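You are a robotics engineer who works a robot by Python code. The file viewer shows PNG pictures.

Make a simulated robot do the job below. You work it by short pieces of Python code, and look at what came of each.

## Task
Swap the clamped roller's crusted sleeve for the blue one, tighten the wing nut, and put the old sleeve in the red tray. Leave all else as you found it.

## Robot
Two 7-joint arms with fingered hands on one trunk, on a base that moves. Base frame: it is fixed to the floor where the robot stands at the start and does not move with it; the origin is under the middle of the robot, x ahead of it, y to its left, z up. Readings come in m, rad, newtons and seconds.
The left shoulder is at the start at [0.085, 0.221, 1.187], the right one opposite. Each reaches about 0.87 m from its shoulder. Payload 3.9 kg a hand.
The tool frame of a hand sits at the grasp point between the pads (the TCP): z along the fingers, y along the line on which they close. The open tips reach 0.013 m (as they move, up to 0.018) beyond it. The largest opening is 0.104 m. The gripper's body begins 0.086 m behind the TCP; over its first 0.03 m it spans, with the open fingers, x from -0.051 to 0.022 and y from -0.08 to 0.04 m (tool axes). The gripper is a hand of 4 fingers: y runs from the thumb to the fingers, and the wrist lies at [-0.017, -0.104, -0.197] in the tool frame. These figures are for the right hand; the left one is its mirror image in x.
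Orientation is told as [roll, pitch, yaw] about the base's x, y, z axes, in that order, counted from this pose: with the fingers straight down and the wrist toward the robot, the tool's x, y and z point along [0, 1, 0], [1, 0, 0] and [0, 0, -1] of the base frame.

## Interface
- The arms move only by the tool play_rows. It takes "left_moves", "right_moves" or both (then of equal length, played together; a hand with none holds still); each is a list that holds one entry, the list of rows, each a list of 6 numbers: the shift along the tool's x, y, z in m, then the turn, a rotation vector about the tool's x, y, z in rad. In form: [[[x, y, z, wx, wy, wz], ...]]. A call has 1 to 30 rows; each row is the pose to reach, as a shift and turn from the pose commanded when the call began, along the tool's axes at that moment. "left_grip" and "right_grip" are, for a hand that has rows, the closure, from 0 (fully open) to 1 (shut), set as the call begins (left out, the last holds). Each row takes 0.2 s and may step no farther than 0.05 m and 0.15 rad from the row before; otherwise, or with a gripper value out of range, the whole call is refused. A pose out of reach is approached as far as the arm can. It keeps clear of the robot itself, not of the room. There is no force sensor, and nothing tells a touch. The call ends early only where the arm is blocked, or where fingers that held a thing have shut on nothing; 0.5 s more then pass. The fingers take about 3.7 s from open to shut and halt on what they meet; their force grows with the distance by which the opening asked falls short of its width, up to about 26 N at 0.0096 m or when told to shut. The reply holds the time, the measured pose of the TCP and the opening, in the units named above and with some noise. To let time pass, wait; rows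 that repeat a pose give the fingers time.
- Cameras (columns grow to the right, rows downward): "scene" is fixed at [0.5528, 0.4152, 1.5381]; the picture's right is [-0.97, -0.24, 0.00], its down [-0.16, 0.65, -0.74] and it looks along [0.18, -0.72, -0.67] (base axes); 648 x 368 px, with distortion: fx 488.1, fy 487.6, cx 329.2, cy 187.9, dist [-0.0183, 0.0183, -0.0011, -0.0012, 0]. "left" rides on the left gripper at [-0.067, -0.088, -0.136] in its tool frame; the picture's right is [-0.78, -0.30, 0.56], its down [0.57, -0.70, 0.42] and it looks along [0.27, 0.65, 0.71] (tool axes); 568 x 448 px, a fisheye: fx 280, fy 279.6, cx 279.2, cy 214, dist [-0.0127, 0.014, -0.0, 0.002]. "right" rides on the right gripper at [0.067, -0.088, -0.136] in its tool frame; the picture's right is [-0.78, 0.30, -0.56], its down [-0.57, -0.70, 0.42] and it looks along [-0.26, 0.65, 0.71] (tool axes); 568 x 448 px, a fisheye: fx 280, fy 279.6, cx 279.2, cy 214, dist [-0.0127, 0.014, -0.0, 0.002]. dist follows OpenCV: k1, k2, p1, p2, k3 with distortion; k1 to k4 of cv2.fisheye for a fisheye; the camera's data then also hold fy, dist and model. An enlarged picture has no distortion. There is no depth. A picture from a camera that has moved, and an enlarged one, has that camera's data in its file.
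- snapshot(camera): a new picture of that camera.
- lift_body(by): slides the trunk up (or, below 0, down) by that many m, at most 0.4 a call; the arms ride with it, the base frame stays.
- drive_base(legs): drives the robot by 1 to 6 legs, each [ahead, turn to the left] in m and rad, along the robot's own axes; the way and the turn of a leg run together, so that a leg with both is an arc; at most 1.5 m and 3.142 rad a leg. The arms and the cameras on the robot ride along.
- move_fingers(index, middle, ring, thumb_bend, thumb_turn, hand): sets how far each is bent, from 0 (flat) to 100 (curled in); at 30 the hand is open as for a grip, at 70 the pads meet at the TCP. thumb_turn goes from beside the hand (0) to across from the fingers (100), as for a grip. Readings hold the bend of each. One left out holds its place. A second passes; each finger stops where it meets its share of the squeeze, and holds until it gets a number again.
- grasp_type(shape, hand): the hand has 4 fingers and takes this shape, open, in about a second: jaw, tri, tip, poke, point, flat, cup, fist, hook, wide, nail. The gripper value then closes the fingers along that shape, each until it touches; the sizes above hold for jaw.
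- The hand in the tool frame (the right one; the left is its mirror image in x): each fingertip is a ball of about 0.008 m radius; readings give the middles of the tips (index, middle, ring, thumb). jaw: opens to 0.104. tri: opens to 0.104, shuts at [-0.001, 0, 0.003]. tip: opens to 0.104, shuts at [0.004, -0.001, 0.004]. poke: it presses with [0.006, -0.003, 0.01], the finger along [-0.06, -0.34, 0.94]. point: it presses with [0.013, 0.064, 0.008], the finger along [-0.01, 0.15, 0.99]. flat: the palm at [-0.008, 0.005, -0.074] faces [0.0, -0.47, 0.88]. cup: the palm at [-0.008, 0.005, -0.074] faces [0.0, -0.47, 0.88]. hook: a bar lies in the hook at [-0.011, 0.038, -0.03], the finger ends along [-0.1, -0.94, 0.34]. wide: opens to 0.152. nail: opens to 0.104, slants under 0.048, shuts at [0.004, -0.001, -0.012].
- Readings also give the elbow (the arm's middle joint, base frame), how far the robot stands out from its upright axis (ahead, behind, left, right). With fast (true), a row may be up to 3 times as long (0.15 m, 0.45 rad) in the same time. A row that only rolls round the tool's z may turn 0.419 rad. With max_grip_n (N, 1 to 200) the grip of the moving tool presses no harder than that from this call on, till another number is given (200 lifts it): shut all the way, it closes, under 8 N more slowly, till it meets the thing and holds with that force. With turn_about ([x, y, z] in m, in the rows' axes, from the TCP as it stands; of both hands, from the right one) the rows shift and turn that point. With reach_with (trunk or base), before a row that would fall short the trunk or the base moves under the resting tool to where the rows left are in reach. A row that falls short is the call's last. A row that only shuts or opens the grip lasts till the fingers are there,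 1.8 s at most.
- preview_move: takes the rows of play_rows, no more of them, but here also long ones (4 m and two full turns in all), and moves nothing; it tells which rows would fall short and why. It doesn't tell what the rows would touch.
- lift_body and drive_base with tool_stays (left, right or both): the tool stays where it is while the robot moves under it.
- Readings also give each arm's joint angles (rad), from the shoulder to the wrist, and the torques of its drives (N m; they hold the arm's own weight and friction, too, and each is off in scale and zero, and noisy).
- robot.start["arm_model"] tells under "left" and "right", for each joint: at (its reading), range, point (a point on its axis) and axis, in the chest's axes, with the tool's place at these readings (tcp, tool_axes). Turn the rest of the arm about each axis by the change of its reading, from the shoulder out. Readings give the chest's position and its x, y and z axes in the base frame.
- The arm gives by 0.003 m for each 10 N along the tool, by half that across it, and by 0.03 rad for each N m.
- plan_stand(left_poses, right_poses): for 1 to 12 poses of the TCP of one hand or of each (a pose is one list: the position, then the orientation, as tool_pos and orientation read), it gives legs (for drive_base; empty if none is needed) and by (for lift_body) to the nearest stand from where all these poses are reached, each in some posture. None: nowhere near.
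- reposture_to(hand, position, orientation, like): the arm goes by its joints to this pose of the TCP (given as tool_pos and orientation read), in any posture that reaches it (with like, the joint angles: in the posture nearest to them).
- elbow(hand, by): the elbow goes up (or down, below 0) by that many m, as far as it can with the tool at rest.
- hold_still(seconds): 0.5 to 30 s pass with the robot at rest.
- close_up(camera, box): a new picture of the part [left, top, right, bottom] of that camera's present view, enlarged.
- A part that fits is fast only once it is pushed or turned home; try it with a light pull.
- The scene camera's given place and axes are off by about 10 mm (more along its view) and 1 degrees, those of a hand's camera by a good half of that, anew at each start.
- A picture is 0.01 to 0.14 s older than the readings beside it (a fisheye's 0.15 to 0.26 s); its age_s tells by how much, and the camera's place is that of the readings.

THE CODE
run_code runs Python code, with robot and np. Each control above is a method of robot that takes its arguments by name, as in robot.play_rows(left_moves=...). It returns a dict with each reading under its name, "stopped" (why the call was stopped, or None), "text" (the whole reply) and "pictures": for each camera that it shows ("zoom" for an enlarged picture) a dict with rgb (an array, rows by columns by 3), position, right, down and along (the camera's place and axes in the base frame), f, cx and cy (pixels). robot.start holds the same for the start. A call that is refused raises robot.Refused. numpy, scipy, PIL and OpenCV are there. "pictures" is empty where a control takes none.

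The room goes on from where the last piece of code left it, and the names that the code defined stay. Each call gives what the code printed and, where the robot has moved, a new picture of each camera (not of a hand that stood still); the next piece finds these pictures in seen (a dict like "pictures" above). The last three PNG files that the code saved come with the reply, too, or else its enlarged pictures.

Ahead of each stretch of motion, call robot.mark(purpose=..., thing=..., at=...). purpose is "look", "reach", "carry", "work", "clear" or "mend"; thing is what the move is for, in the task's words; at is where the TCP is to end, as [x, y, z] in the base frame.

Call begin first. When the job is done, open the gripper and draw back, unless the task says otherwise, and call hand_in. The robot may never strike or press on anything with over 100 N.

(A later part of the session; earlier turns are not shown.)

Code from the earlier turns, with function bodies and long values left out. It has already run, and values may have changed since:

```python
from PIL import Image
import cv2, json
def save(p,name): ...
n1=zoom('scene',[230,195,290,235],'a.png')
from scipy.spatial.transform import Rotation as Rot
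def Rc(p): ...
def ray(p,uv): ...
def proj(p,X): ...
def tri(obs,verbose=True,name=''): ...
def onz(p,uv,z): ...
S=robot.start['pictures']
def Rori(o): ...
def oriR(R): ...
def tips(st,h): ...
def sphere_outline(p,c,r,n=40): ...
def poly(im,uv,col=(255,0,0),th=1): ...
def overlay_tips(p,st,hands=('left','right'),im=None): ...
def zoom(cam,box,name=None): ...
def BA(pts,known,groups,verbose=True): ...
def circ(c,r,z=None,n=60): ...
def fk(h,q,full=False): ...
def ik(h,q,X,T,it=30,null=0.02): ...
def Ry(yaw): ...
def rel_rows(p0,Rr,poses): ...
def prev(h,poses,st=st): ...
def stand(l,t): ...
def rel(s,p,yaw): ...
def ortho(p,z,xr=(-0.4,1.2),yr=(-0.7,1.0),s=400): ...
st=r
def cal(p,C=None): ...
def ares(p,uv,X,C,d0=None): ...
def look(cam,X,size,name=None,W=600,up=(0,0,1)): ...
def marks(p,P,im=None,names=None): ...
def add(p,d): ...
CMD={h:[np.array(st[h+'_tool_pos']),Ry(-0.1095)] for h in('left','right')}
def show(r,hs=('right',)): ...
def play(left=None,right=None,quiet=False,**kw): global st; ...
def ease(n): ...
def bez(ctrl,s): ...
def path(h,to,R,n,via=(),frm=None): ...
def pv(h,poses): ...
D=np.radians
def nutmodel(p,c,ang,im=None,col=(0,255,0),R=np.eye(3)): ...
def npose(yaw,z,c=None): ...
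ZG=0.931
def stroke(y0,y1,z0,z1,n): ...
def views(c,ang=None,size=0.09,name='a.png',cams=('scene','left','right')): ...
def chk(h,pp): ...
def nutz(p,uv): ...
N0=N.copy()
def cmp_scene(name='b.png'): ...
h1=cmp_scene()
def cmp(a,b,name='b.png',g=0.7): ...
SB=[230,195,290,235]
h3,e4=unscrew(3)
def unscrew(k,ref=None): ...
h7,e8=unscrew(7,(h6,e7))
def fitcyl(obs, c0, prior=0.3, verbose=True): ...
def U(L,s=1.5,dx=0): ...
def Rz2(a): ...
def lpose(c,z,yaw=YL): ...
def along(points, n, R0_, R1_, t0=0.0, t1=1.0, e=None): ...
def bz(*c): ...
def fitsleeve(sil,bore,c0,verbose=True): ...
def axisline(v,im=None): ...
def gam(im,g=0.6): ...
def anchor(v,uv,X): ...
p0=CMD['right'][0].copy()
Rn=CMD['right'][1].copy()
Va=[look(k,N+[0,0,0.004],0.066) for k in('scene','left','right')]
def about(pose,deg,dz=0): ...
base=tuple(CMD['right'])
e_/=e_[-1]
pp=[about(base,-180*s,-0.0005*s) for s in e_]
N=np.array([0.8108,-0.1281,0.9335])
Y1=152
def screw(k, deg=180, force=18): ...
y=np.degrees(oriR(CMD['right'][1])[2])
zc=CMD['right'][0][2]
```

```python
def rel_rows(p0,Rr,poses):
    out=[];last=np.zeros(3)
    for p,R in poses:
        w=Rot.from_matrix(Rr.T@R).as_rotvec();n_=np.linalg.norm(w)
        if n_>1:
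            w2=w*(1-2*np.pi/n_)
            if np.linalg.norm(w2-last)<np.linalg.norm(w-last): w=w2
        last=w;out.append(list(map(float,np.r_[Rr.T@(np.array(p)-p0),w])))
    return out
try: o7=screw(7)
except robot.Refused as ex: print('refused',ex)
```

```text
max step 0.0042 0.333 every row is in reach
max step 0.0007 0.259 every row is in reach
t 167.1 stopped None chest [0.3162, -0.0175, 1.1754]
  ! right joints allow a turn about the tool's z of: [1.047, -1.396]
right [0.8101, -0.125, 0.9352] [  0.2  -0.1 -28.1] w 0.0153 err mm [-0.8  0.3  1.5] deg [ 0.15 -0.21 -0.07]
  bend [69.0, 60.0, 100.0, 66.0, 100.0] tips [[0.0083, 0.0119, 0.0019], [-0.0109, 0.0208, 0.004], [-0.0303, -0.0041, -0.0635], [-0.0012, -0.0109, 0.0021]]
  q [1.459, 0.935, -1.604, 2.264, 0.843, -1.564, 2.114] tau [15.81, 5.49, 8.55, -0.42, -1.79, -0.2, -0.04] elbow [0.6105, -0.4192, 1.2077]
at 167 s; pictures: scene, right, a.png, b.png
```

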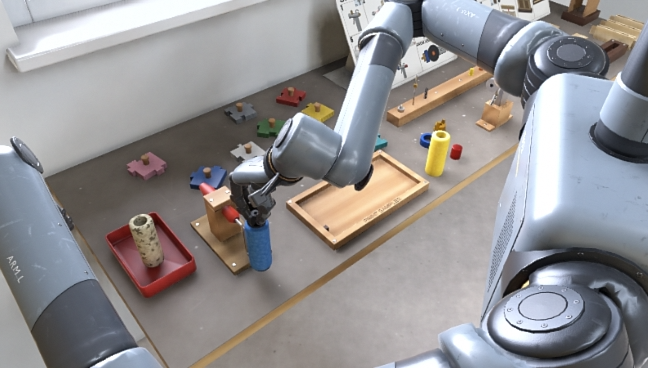

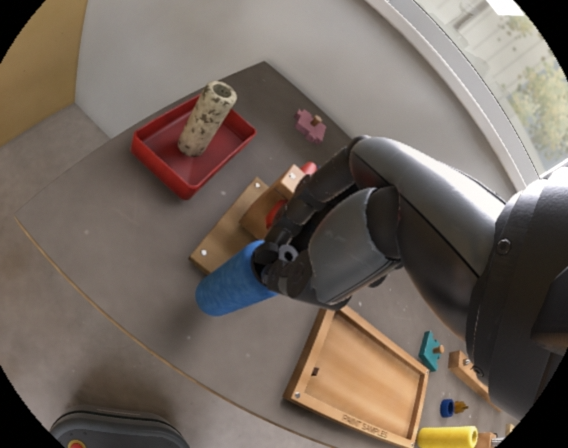

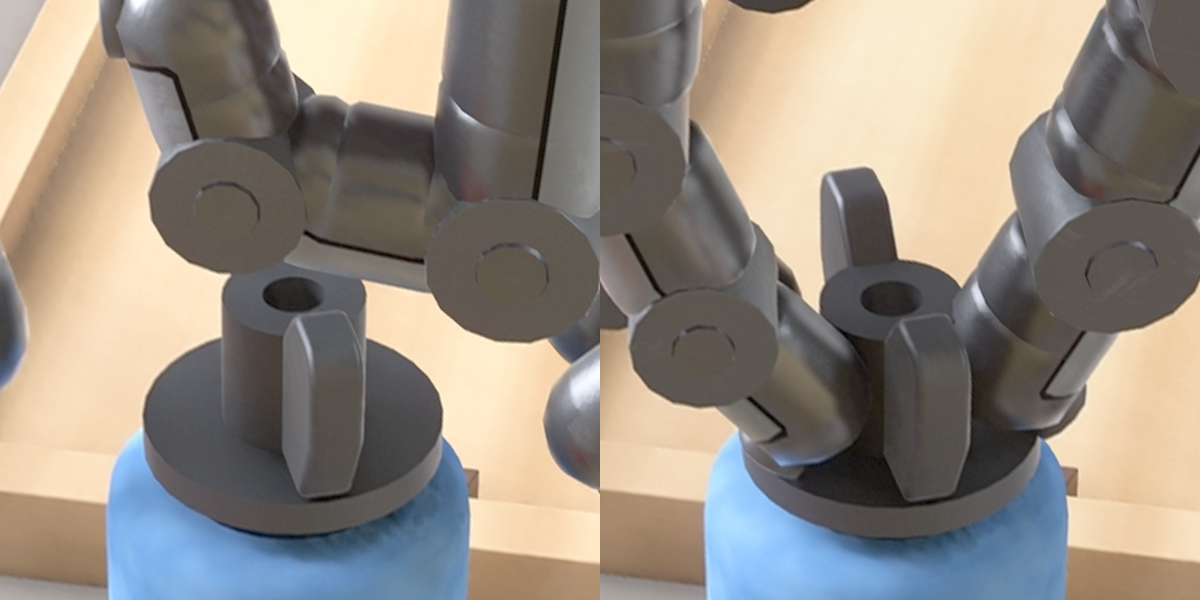

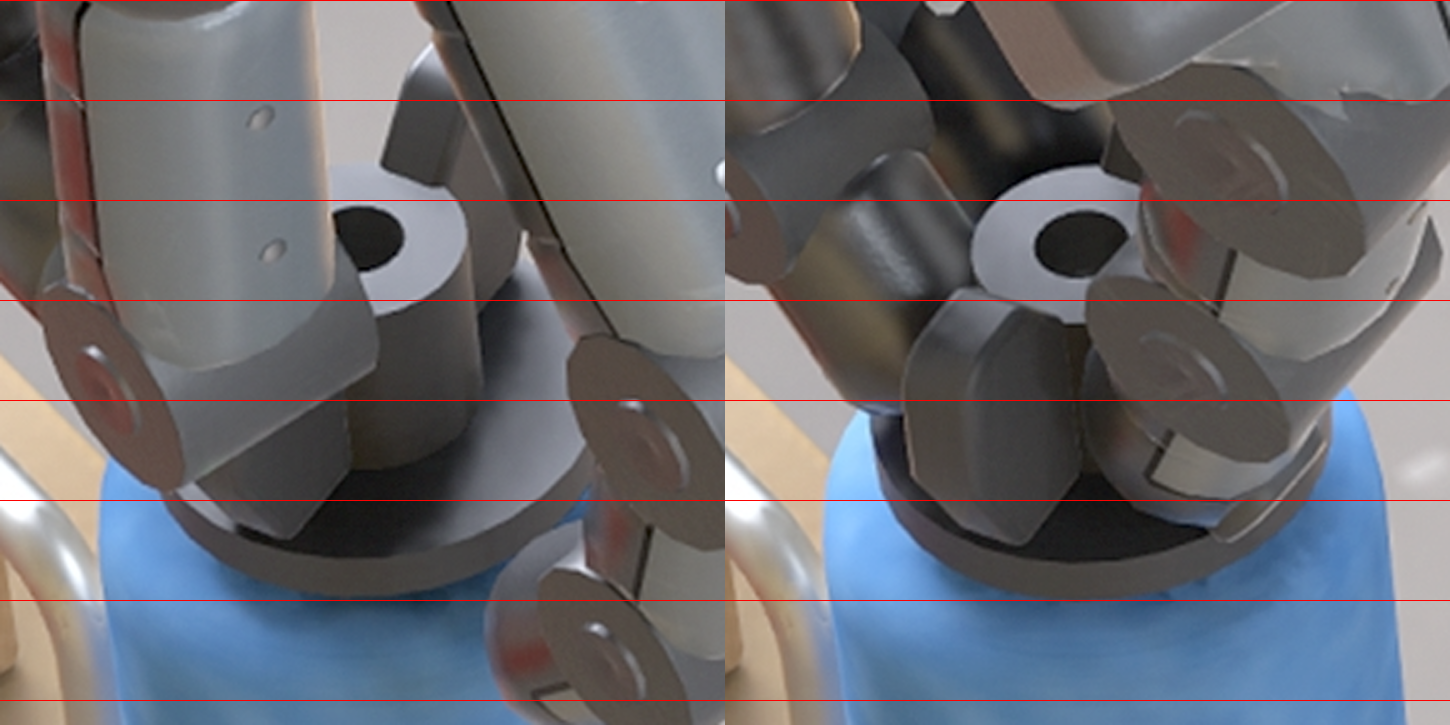

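```python
OFF=np.array([-0.0015,0.0008,0])
Y1=168;o6=screw(6,deg=205)
save(Image.open('a.png').__array__(),'c.png')
Y1=147;o5=screw(5,deg=184)
```

```text
max step 0.0011 0.348 every row is in reach
max step 0.0004 0.263 every row is in reach
t 180.4 stopped None chest [0.3171, -0.0163, 1.177]
  ! right joints allow a turn about the tool's z of: [0.873, -1.571]
right [0.8108, -0.1244, 0.9326] [  0.3  -0.2 -37. ] w 0.0105 err mm [-0.3  2.  -0.5] deg [ 0.09 -0.36  0.04]
  bend [64.0, 68.0, 100.0, 66.0, 100.0] tips [[0.0079, 0.0146, 0.0056], [-0.011, 0.0122, 0.0023], [-0.03, -0.0043, -0.0639], [-0.0011, -0.0122, 0.0024]]
  q [1.524, 0.881, -1.642, 2.224, 0.937, -1.618, 2.269] tau [15.54, 7.47, 8.27, -0.42, -1.8, -1.07, -0.1] elbow [0.6245, -0.4043, 1.2209]
Traceback (most recent call last):
  File "code55", line 4, in <module>
    save(Image.open('a.png').__array__(),'c.png')
         ^^^^^^^^^^^^^^^^^^^^^^^^^^^^^
AttributeError: 'PngImageFile' object has no attribute '__array__'
at 181 s; pictures: scene, right, a.png, b.png
```

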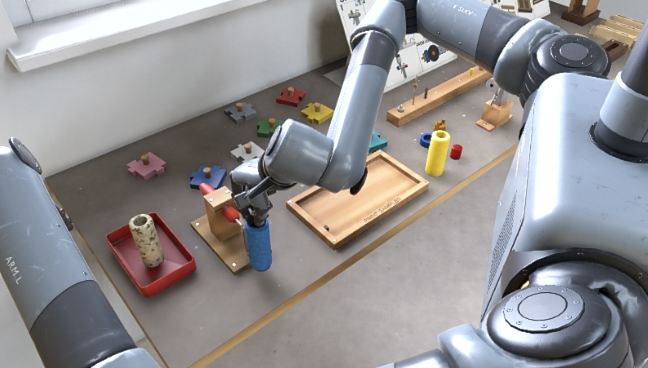

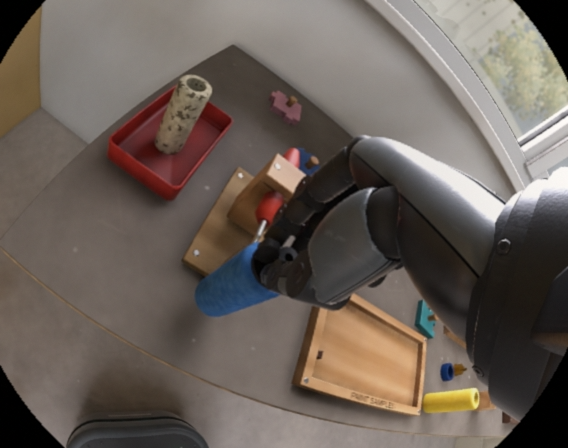

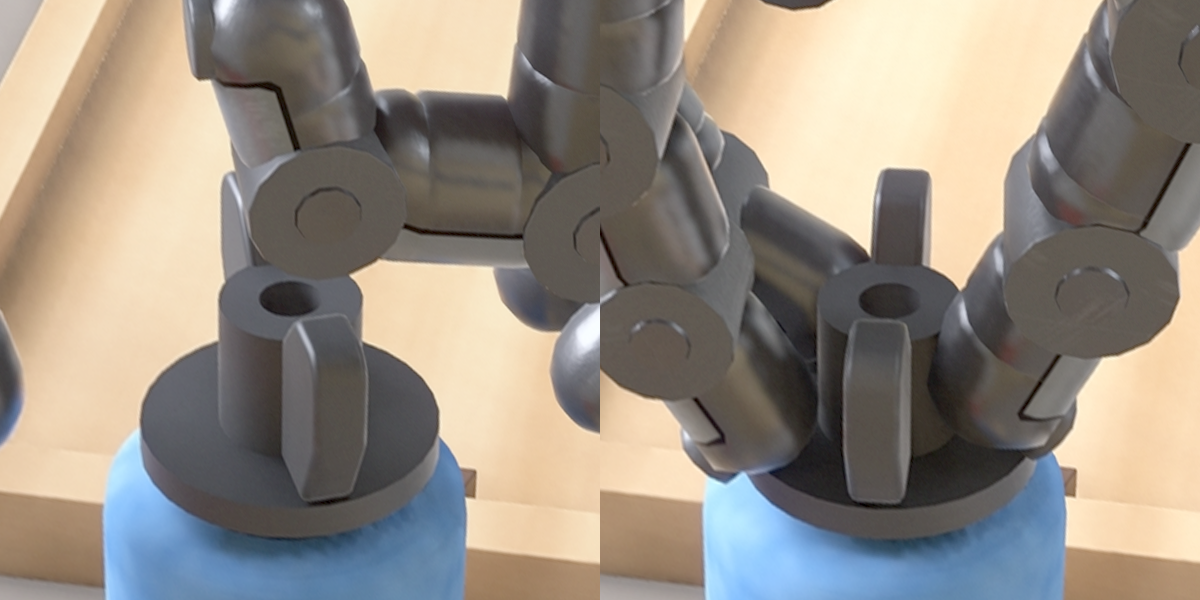

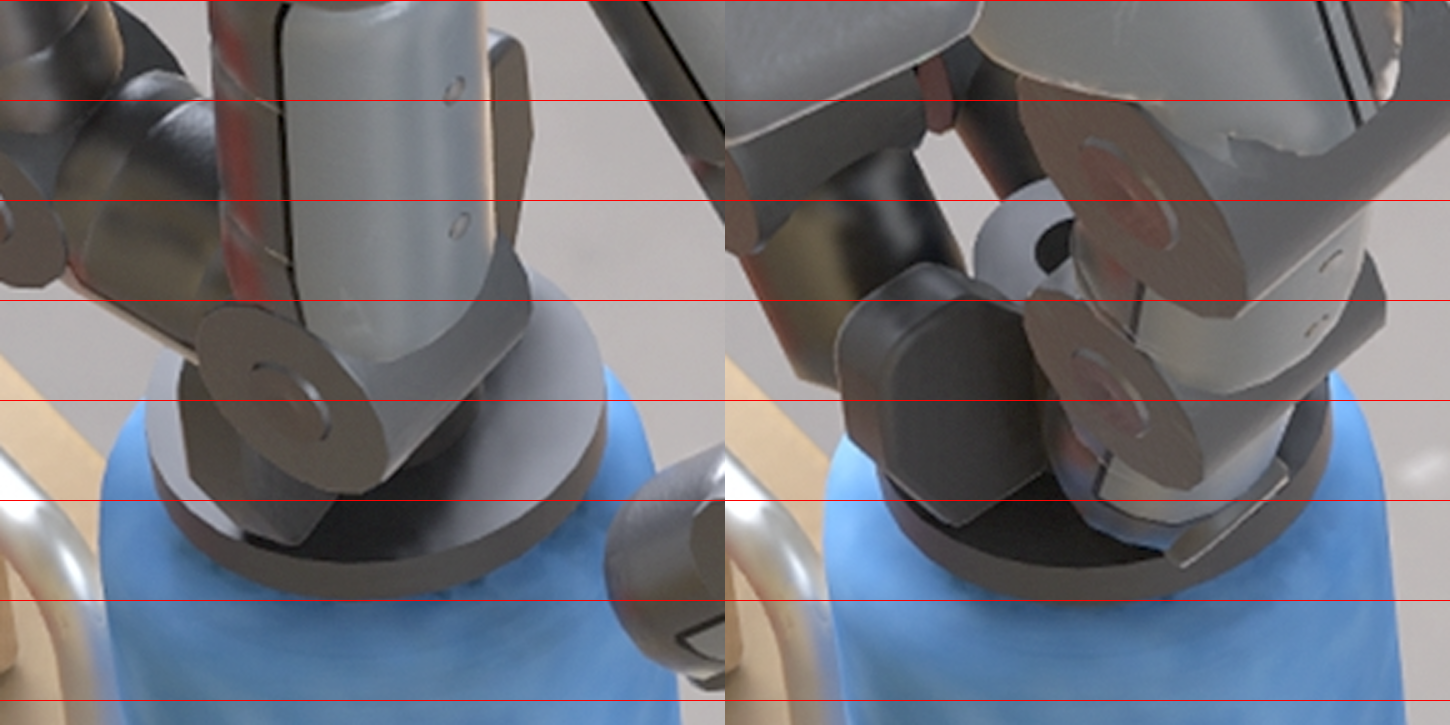

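```python
Y1=147;o5=screw(5,deg=184)
if not st['stopped'] and 0.003<st['right_gripper_width']<0.016:
    o4=screw(4,deg=184)
    save(gam(np.hstack([o5[3]['rgb'],o4[2]['rgb'],o4[3]['rgb']])),'a.png');cmp(h3,o4[1],'b.png')
```

```text
max step 0.0006 0.327 every row is in reach
max step 0.0005 0.265 every row is in reach
t 193.6 stopped None chest [0.3166, -0.0162, 1.1728]
  ! right joints allow a turn about the tool's z of: [0.873, -1.571]
right [0.8103, -0.1244, 0.9333] [  0.1  -0.1 -36.7] w 0.0101 err mm [-0.8  2.   0.6] deg [ 0.06 -0.11  0.27]
  bend [69.0, 68.0, 100.0, 66.0, 100.0] tips [[0.0081, 0.0109, 0.0031], [-0.0108, 0.0107, 0.0032], [-0.0298, -0.0033, -0.0642], [-0.0001, -0.0113, 0.0024]]
  q [1.496, 0.885, -1.604, 2.227, 0.932, -1.646, 2.246] tau [14.11, 4.88, 7.96, -0.54, -1.54, -0.39, -0.15] elbow [0.6237, -0.4032, 1.2124]
max step 0.0006 0.327 every row is in reach
max step 0.0005 0.265 every row is in reach
t 205.4 stopped None chest [0.3165, -0.0162, 1.1733]
  ! right joints allow a turn about the tool's z of: [0.873, -1.571]
right [0.8114, -0.126, 0.9329] [ -0.1   0.1 -36.8] w 0.0077 err mm [0.3 0.4 0.7] deg [-0.06  0.11  0.16]
  bend [69.0, 69.0, 100.0, 67.0, 100.0] tips [[0.007, 0.0104, 0.0036], [-0.0108, 0.0106, 0.0043], [-0.0302, -0.0036, -0.0649], [0.0, -0.0129, 0.0029]]
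  q [1.482, 0.881, -1.593, 2.22, 0.93, -1.656, 2.239] tau [14.07, 5.23, 7.51, 0.51, -1.14, -0.61, -0.24] elbow [0.6235, -0.4089, 1.2071]
at 206 s; pictures: scene, a.png, b.png
```

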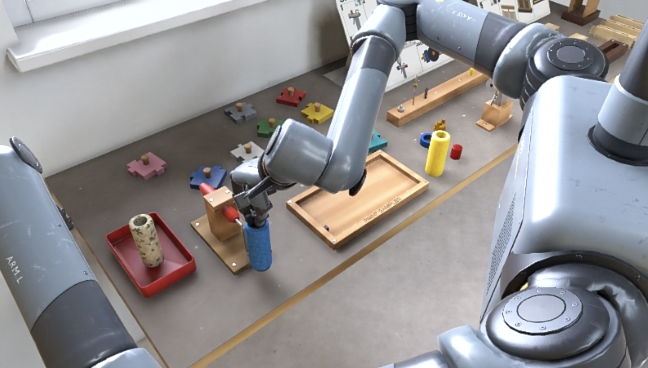

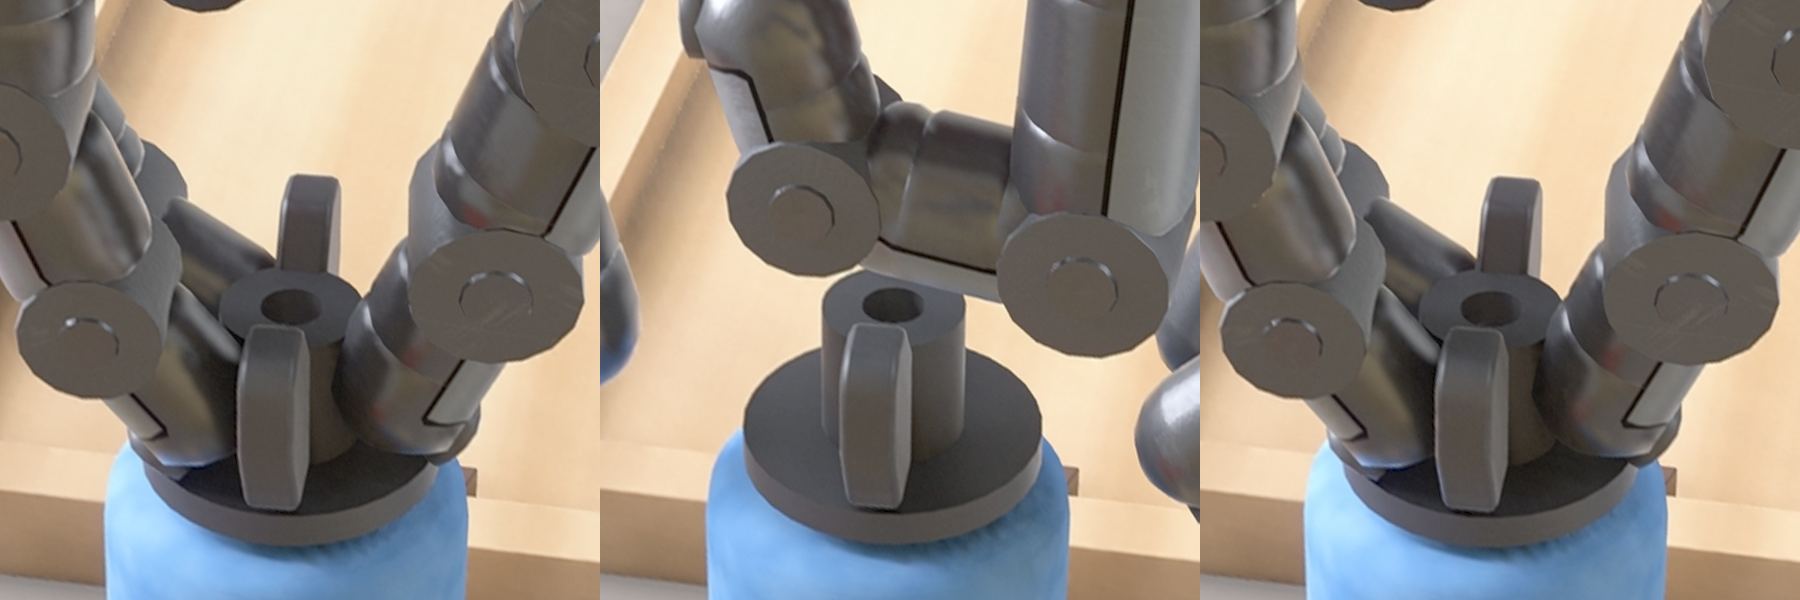

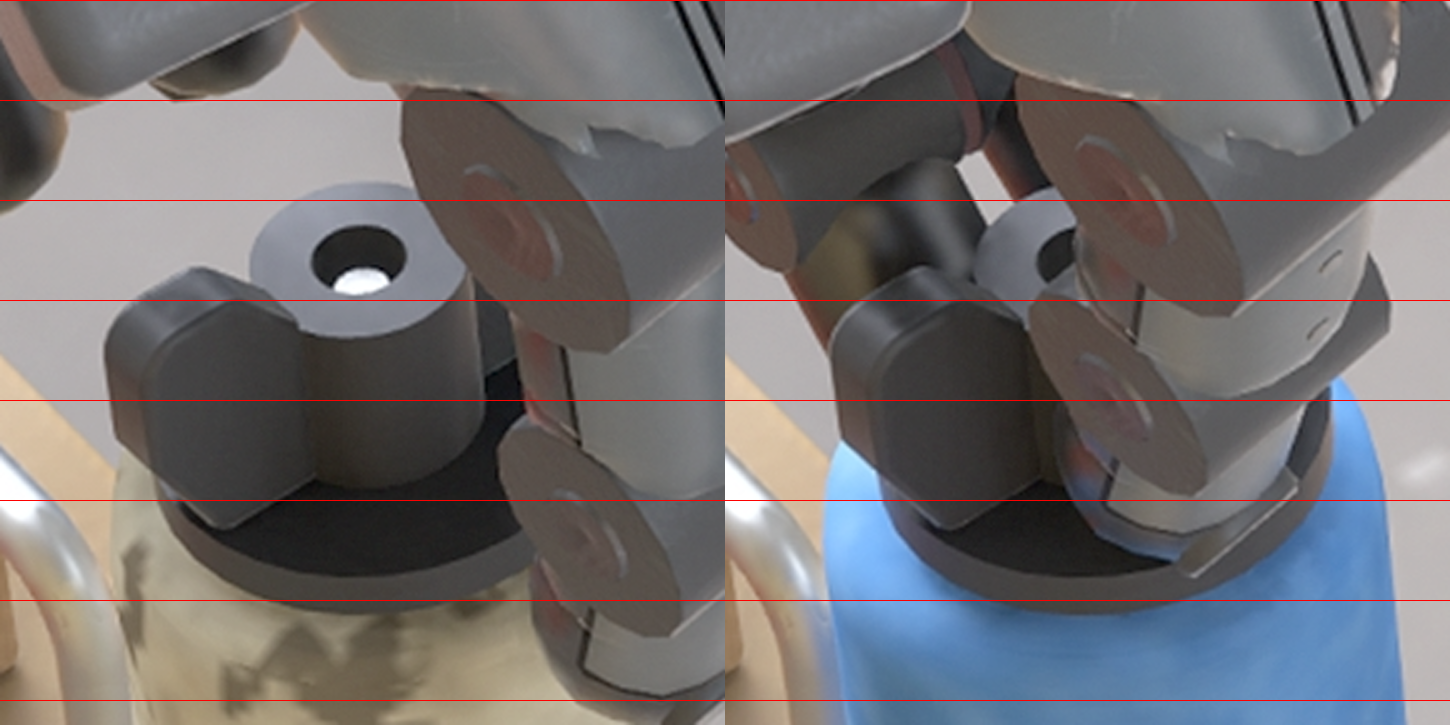

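```python
Y1=145;o3=screw(3,deg=182)
if not st['stopped'] and 0.003<st['right_gripper_width']<0.016:
    o2=screw(2,deg=182)
    save(gam(np.hstack([o3[3]['rgb'],o2[2]['rgb'],o2[3]['rgb']])),'a.png');cmp(h1,o2[1],'b.png')
```

```text
max step 0.0005 0.323 every row is in reach
max step 0.0004 0.262 every row is in reach
t 218.2 stopped None chest [0.3158, -0.0165, 1.1742]
  ! right joints allow a turn about the tool's z of: [0.873, -1.571]
right [0.8114, -0.1246, 0.9325] [  0.5  -0.1 -36.8] w 0.0099 err mm [0.3 1.8 0.8] deg [ 0.33 -0.32  0.16]
  bend [70.0, 68.0, 100.0, 67.0, 100.0] tips [[0.008, 0.0095, 0.0022], [-0.0106, 0.0132, 0.0016], [-0.0301, -0.0047, -0.0641], [-0.0009, -0.011, 0.0018]]
  q [1.468, 0.881, -1.59, 2.222, 0.911, -1.653, 2.243] tau [15.12, 7.44, 7.65, -1.19, -1.54, -1.29, -0.12] elbow [0.6219, -0.4046, 1.2043]
max step 0.0005 0.323 every row is in reach
max step 0.0004 0.262 every row is in reach
t 229.6 stopped None chest [0.3174, -0.0167, 1.1749]
  ! right joints allow a turn about the tool's z of: [0.873, -1.571]
right [0.8114, -0.1245, 0.9322] [ -0.2  -0.1 -36.8] w 0.0093 err mm [0.3 1.9 1. ] deg [-0.22  0.09  0.22]
  bend [70.0, 68.0, 100.0, 66.0, 100.0] tips [[0.0089, 0.0111, 0.0023], [-0.0116, 0.0102, 0.0043], [-0.0297, -0.0058, -0.0638], [0.0002, -0.012, 0.0018]]
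  q [1.489, 0.88, -1.611, 2.22, 0.925, -1.644, 2.246] tau [14.28, 5.38, 7.72, 0.05, -1.13, -0.38, -0.12] elbow [0.6214, -0.4033, 1.2132]
at 230 s; pictures: scene, a.png, b.png
```

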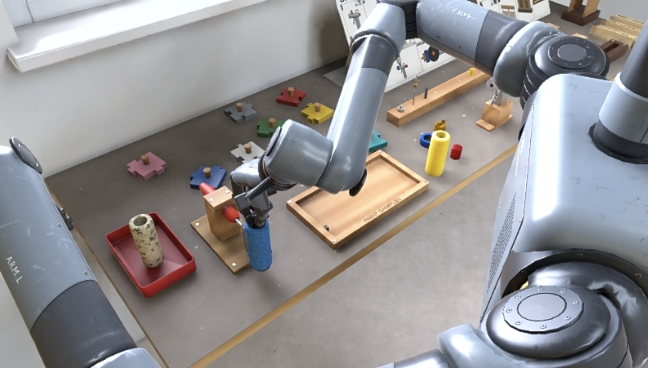

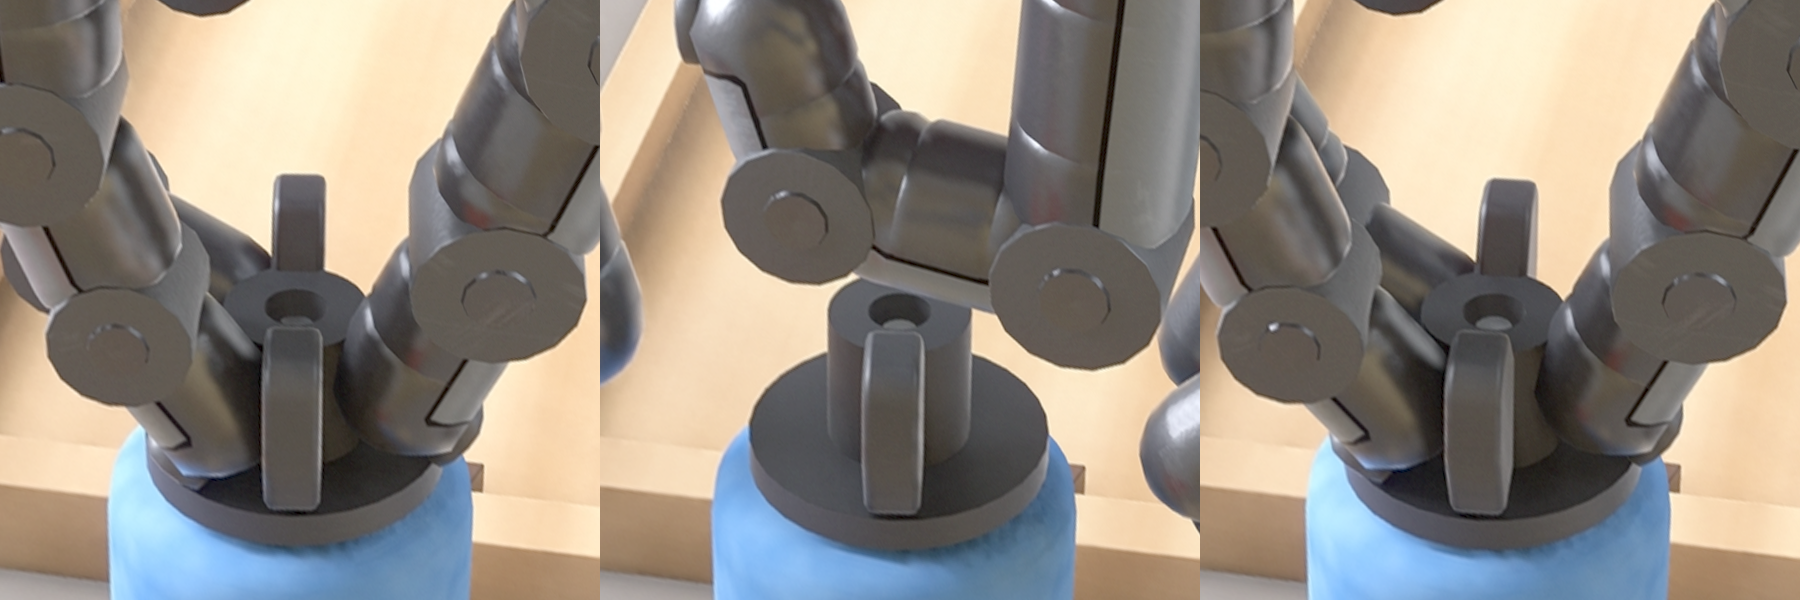

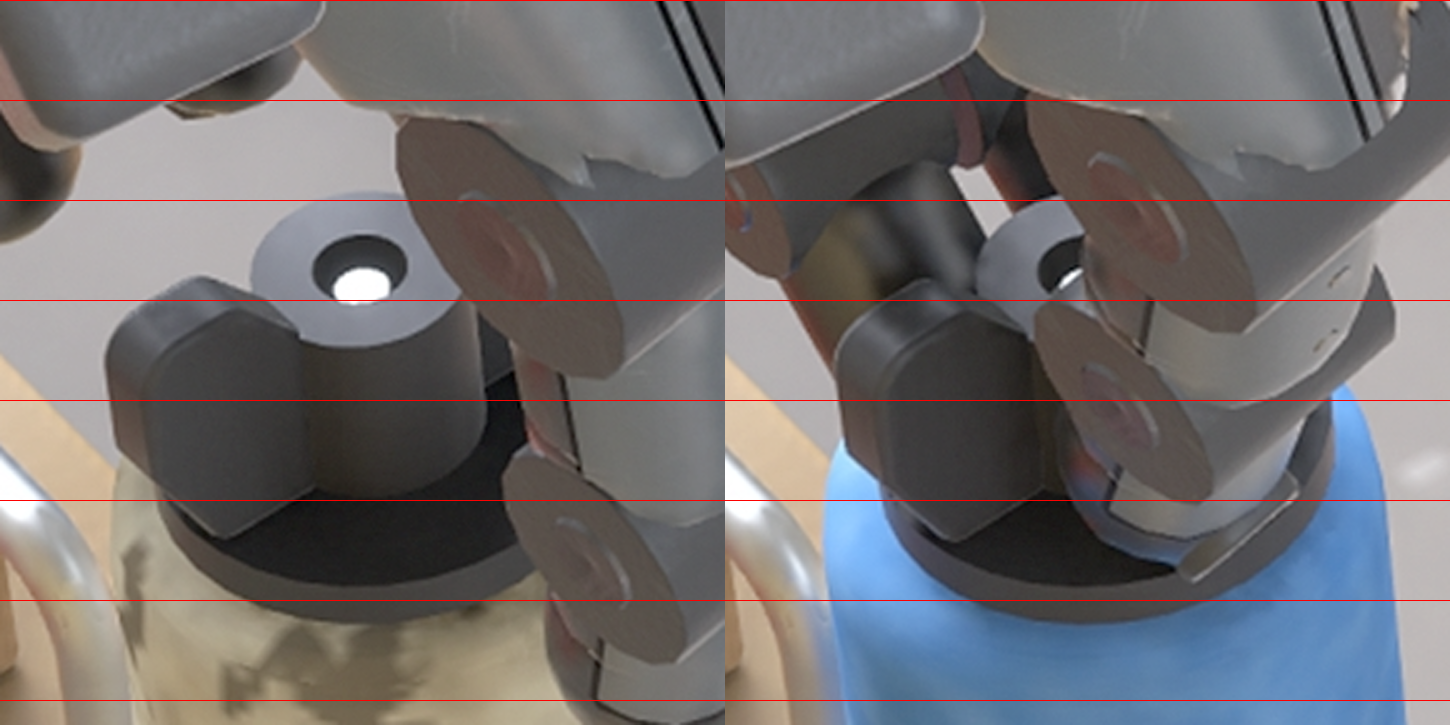

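```python
Y1=146;o1=screw(1,deg=186,force=200)
cmp(n1,o1[1],'b.png')
```

```text
max step 0.0006 0.325 every row is in reach
max step 0.0004 0.253 every row is in reach
t 242.5 stopped None chest [0.3179, -0.0163, 1.1729]
  ! right joints allow a turn about the tool's z of: [0.873, -1.571]
right [0.8137, -0.1245, 0.9306] [  0.3  -0.1 -39.5] w 0.0038 err mm [ 2.5  1.9 -0.1] deg [ 0.18 -0.23  0.52]
  bend [71.0, 67.0, 100.0, 65.0, 100.0] tips [[0.0068, 0.004, 0.0037], [-0.0111, 0.011, 0.0033], [-0.0296, -0.0053, -0.0643], [-0.003, -0.0141, 0.002]]
  q [1.491, 0.866, -1.597, 2.204, 0.948, -1.669, 2.283] tau [12.51, 4.73, 6.28, 1.89, 0.29, -0.71, -0.08] elbow [0.6259, -0.4005, 1.2113]
at 243 s; pictures: scene, right, a.png, b.png
```

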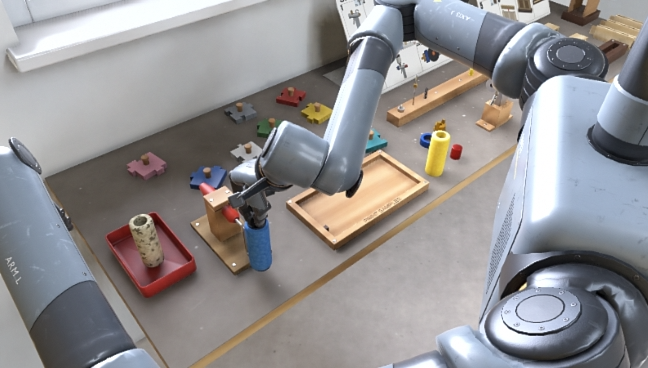

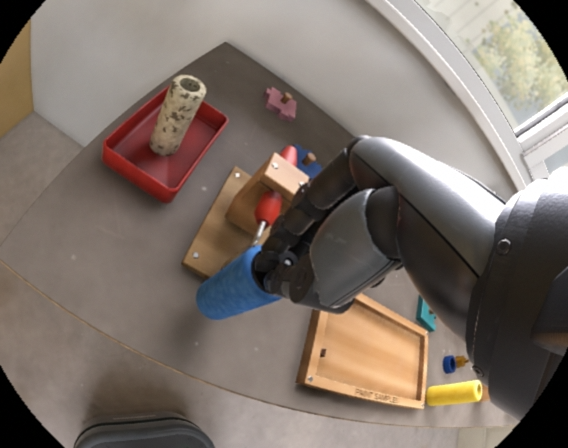

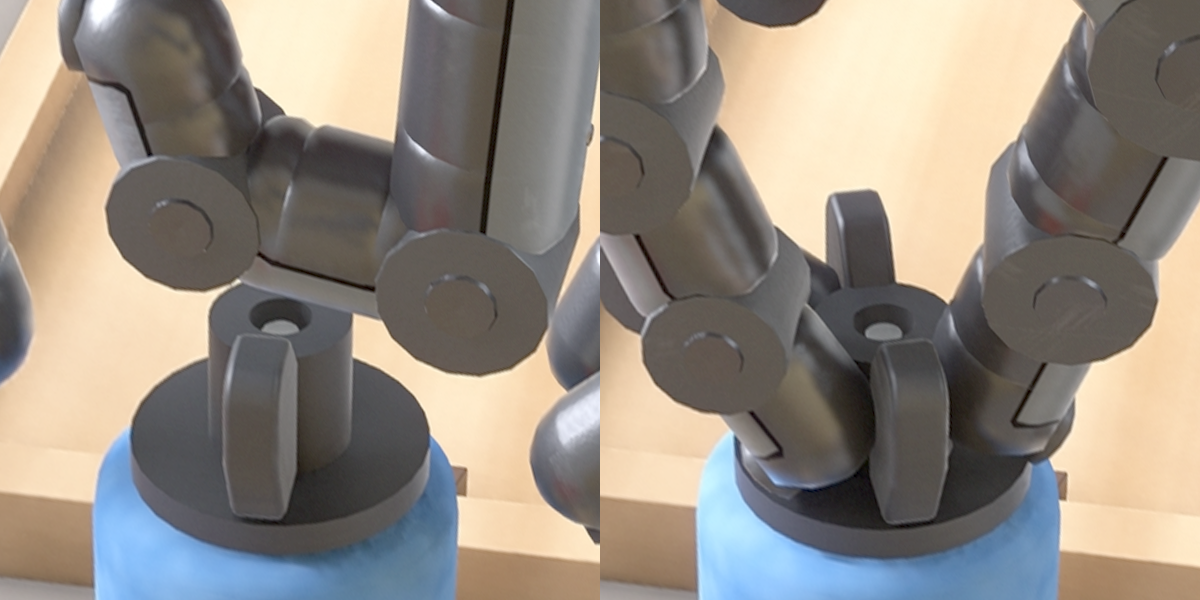

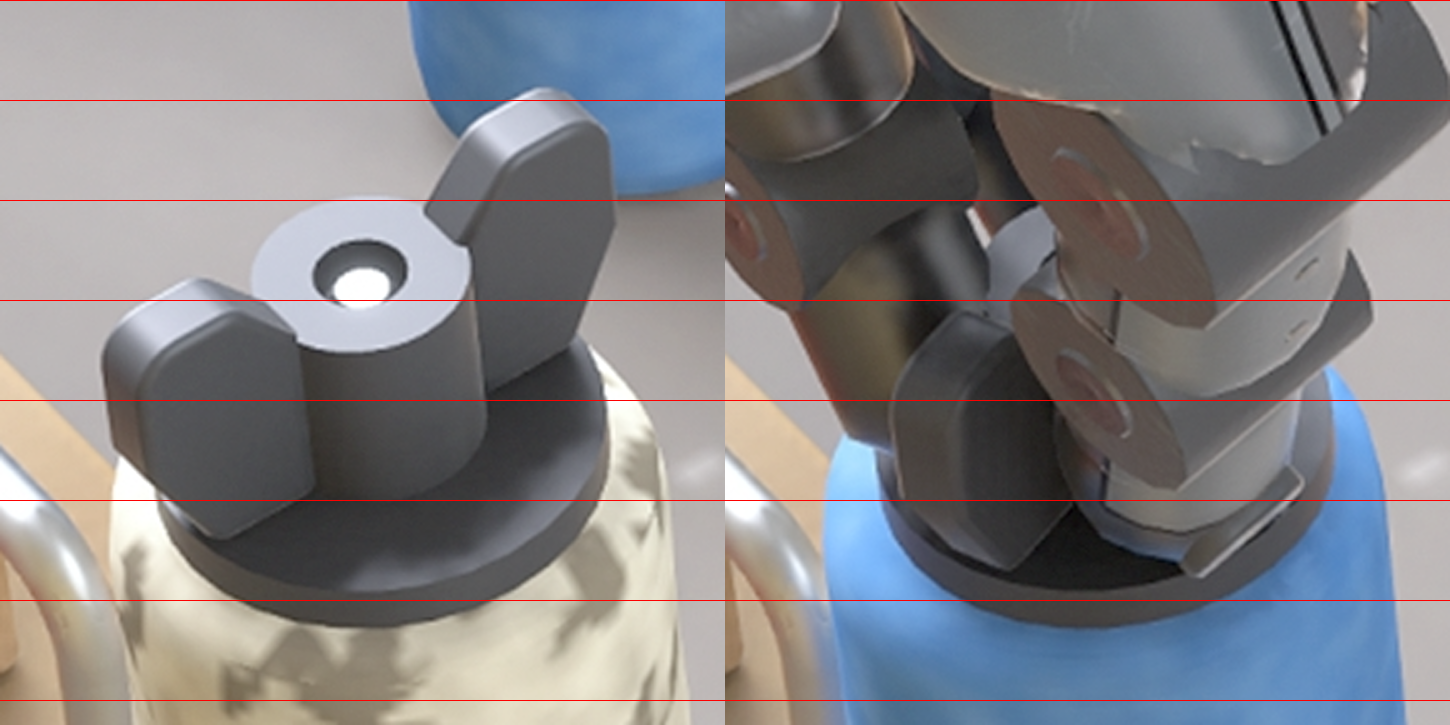

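```python
def wingang(v,near,far,z=0.940):
    a=onz(cal(v),near,z)-onz(cal(v),far,z);return np.degrees(np.arctan2(a[1],a[0]))
print(wingang(o1[3],(310,352),(252,196)),wingang(o1[2],(262,345),(281,290)))
z=CMD['right'][0][2]
OFF=np.array([-0.003,0.0002,0])
play(right=stroke(-40,-62,z,z,5))
t1_=zoom('scene',SB);cmp(n1,t1_,'b.png')
Vt=views(N0,None,size=0.066,cams=('left','right'))
```

```text
76.76755288763694 54.00353196841754
t 246.0 stopped None chest [0.3177, -0.0175, 1.1751]
  ! right joints allow a turn about the tool's z of: [0.524, -1.92]
right [0.8178, -0.1228, 0.9324] [  0.7  -0.5 -60.4] w 0.0033 err mm [4.4 3.7 1.7] deg [-0.04 -0.87  1.56]
  bend [73.0, 64.0, 100.0, 65.0, 100.0] tips [[0.0073, 0.0001, 0.0009], [-0.0104, 0.0134, 0.0056], [-0.0296, -0.0053, -0.0643], [-0.0062, -0.0142, 0.0022]]
  q [1.543, 0.744, -1.585, 2.073, 1.166, -1.817, 2.595] tau [12.99, 5.83, 5.52, 2.27, 1.16, -1.71, -0.06] elbow [0.6445, -0.3653, 1.2169]
at 247 s; pictures: scene, right, b.png, a.png
```

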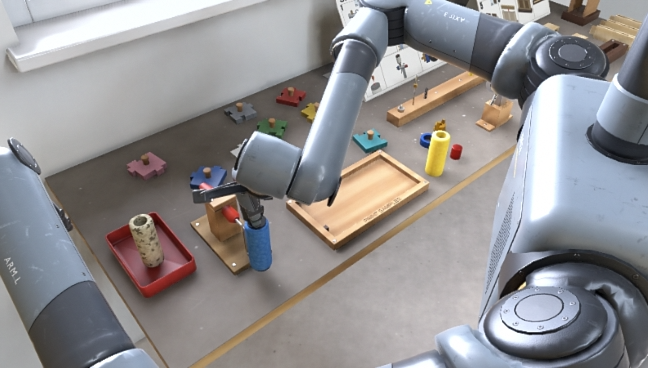

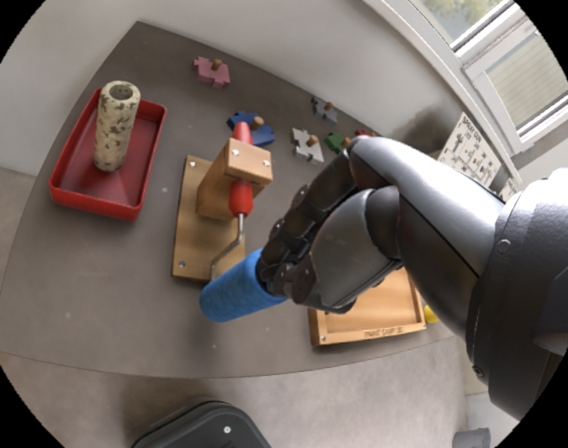

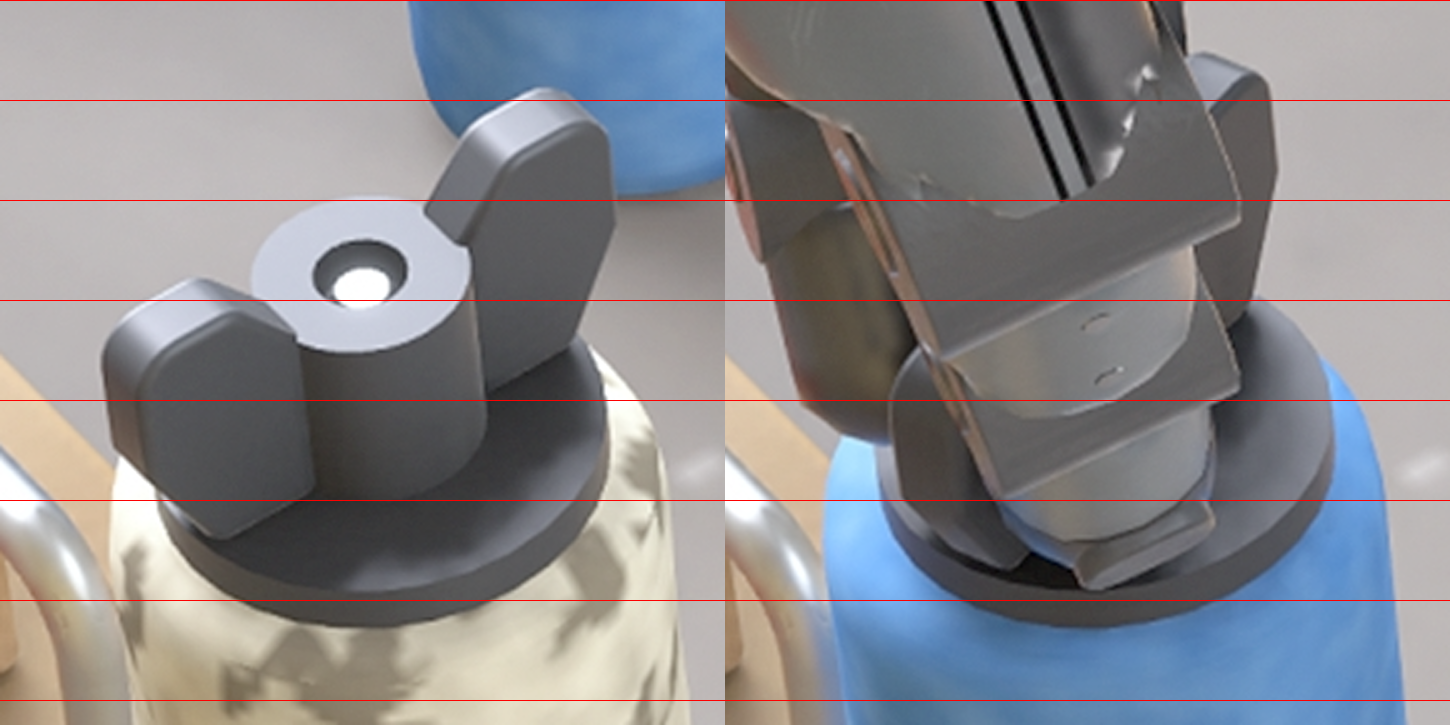

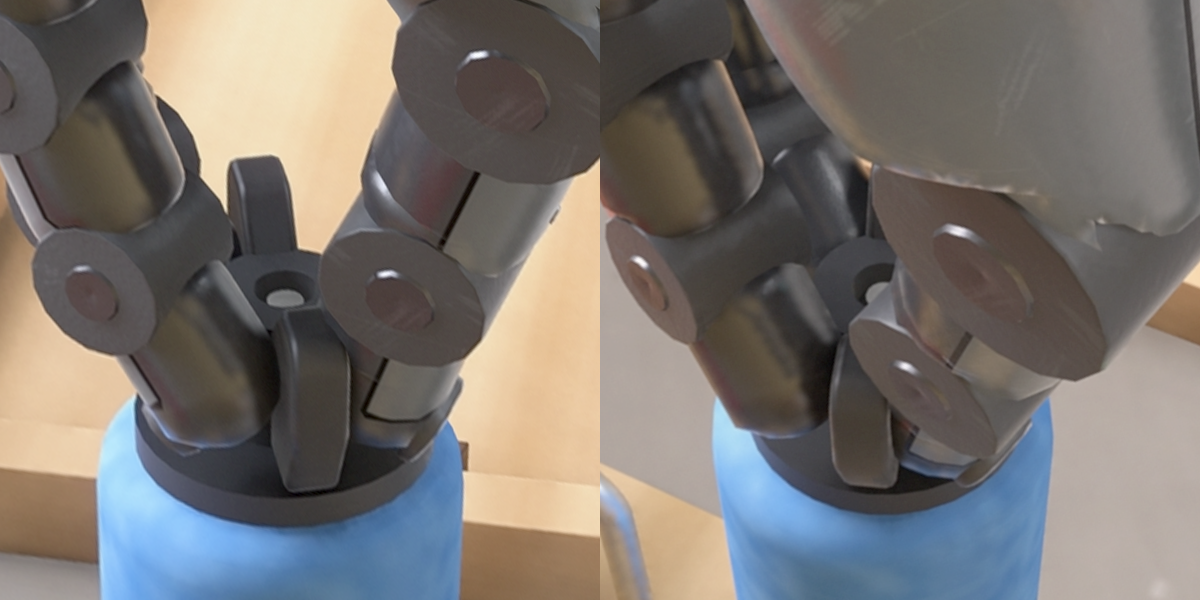

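```python
END=np.array([0.70,-0.36,1.08])
a0=CMD['right'][0];a1=a0+[0,0,0.035]
pr=[tuple(CMD['right'])]+along([a0,a1]+bz(a1,a1+[0,0,0.07],END),14,CMD['right'][1],Ry(D(-15)),0.15,1.0)
if chk('right',pr):
    robot.mark(purpose='clear',thing='wing nut',at=[float(x) for x in END])
    play(right=pr,right_grip=0.0)
    f_=zoom('scene',SB);cmp(n1,f_,'a.png')
    sc=robot.snapshot(camera='scene')['pictures']['scene']
    save(cv2.resize(np.vstack([S['scene']['rgb'],sc['rgb']]),None,fx=1.8,fy=1.8,interpolation=cv2.INTER_CUBIC),'b.png')
    save(np.hstack([look('left',N+[0,0,-0.06],0.18)['rgb'],look('left',N+[0,0,-0.012],0.06)['rgb'],look('scene',[1.03,-0.104,0.82],0.25)['rgb']]),'c.png')
```

```text
max step 0.0313 0.135 right hand would fall short: row 9, 10, 11, 12, 13, 14, 15 (row 9: joint 4, 6 at its end (1 is at the shoulder); short by 0.004 m and 0.017 rad; another posture of the arm reaches the last pose; with reach_with the robot looks for a place from which the rows are in reach)
at 249 s; pictures: scene
```

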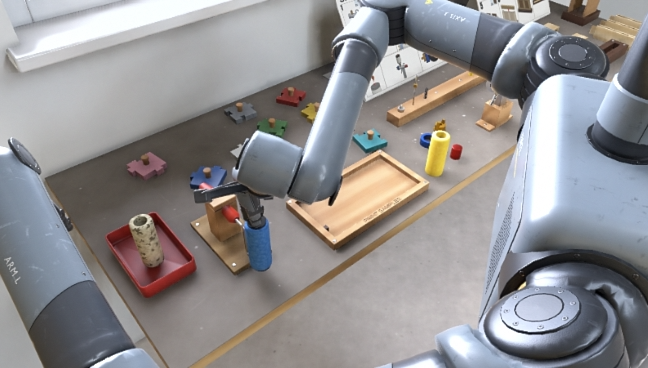

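```python
ok=False
for END,ye in [(np.array([0.79,-0.34,1.08]),0),(np.array([0.82,-0.32,1.08]),0),(np.array([0.80,-0.28,1.07]),15)]:
    pr=[tuple(CMD['right'])]+along([a0,a1]+bz(a1,a1+[0,0,0.07],END),20,CMD['right'][1],Ry(D(ye)),0.08,1.0)
    if chk('right',pr): ok=True;break
if ok:
    robot.mark(purpose='clear',thing='wing nut',at=[float(x) for x in END])
    play(right=pr,right_grip=0.0)
    f_=zoom('scene',SB);cmp(n1,f_,'a.png')
    sc=robot.snapshot(camera='scene')['pictures']['scene']
    save(cv2.resize(np.vstack([S['scene']['rgb'],sc['rgb']]),None,fx=1.8,fy=1.8,interpolation=cv2.INTER_CUBIC),'b.png')
    save(np.hstack([look('left',N+[0,0,-0.06],0.18)['rgb'],look('left',N+[0,0,-0.012],0.06)['rgb'],look('scene',[1.03,-0.104,0.82],0.25)['rgb']]),'c.png')
```

```text
max step 0.0193 0.116 every row is in reach
t 256.7 stopped None chest [0.3164, -0.0173, 1.1766]
  ! right joints allow a turn about the tool's z of: [2.094, -3.665]
right [0.79, -0.3392, 1.0799] [ 0.   0.1 -0.1] w 0.1029 err mm [ 0.   0.8 -0.1] deg [ 0.    0.11 -0.11]
  bend [31.0, 30.0, 95.0, 30.0, 98.0] tips [[0.0124, 0.0575, 0.0034], [-0.0116, 0.0596, 0.004], [-0.0309, -0.0071, -0.054], [-0.001, -0.0597, 0.0009]]
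  q [1.635, 1.895, -1.504, 2.424, 1.377, -0.983, 0.901] tau [8.87, 3.05, 7.26, -2.41, -1.18, 0.48, -0.11] elbow [0.374, -0.5184, 1.2874]
at 258 s; pictures: scene, right, a.png, b.png, c.png
```

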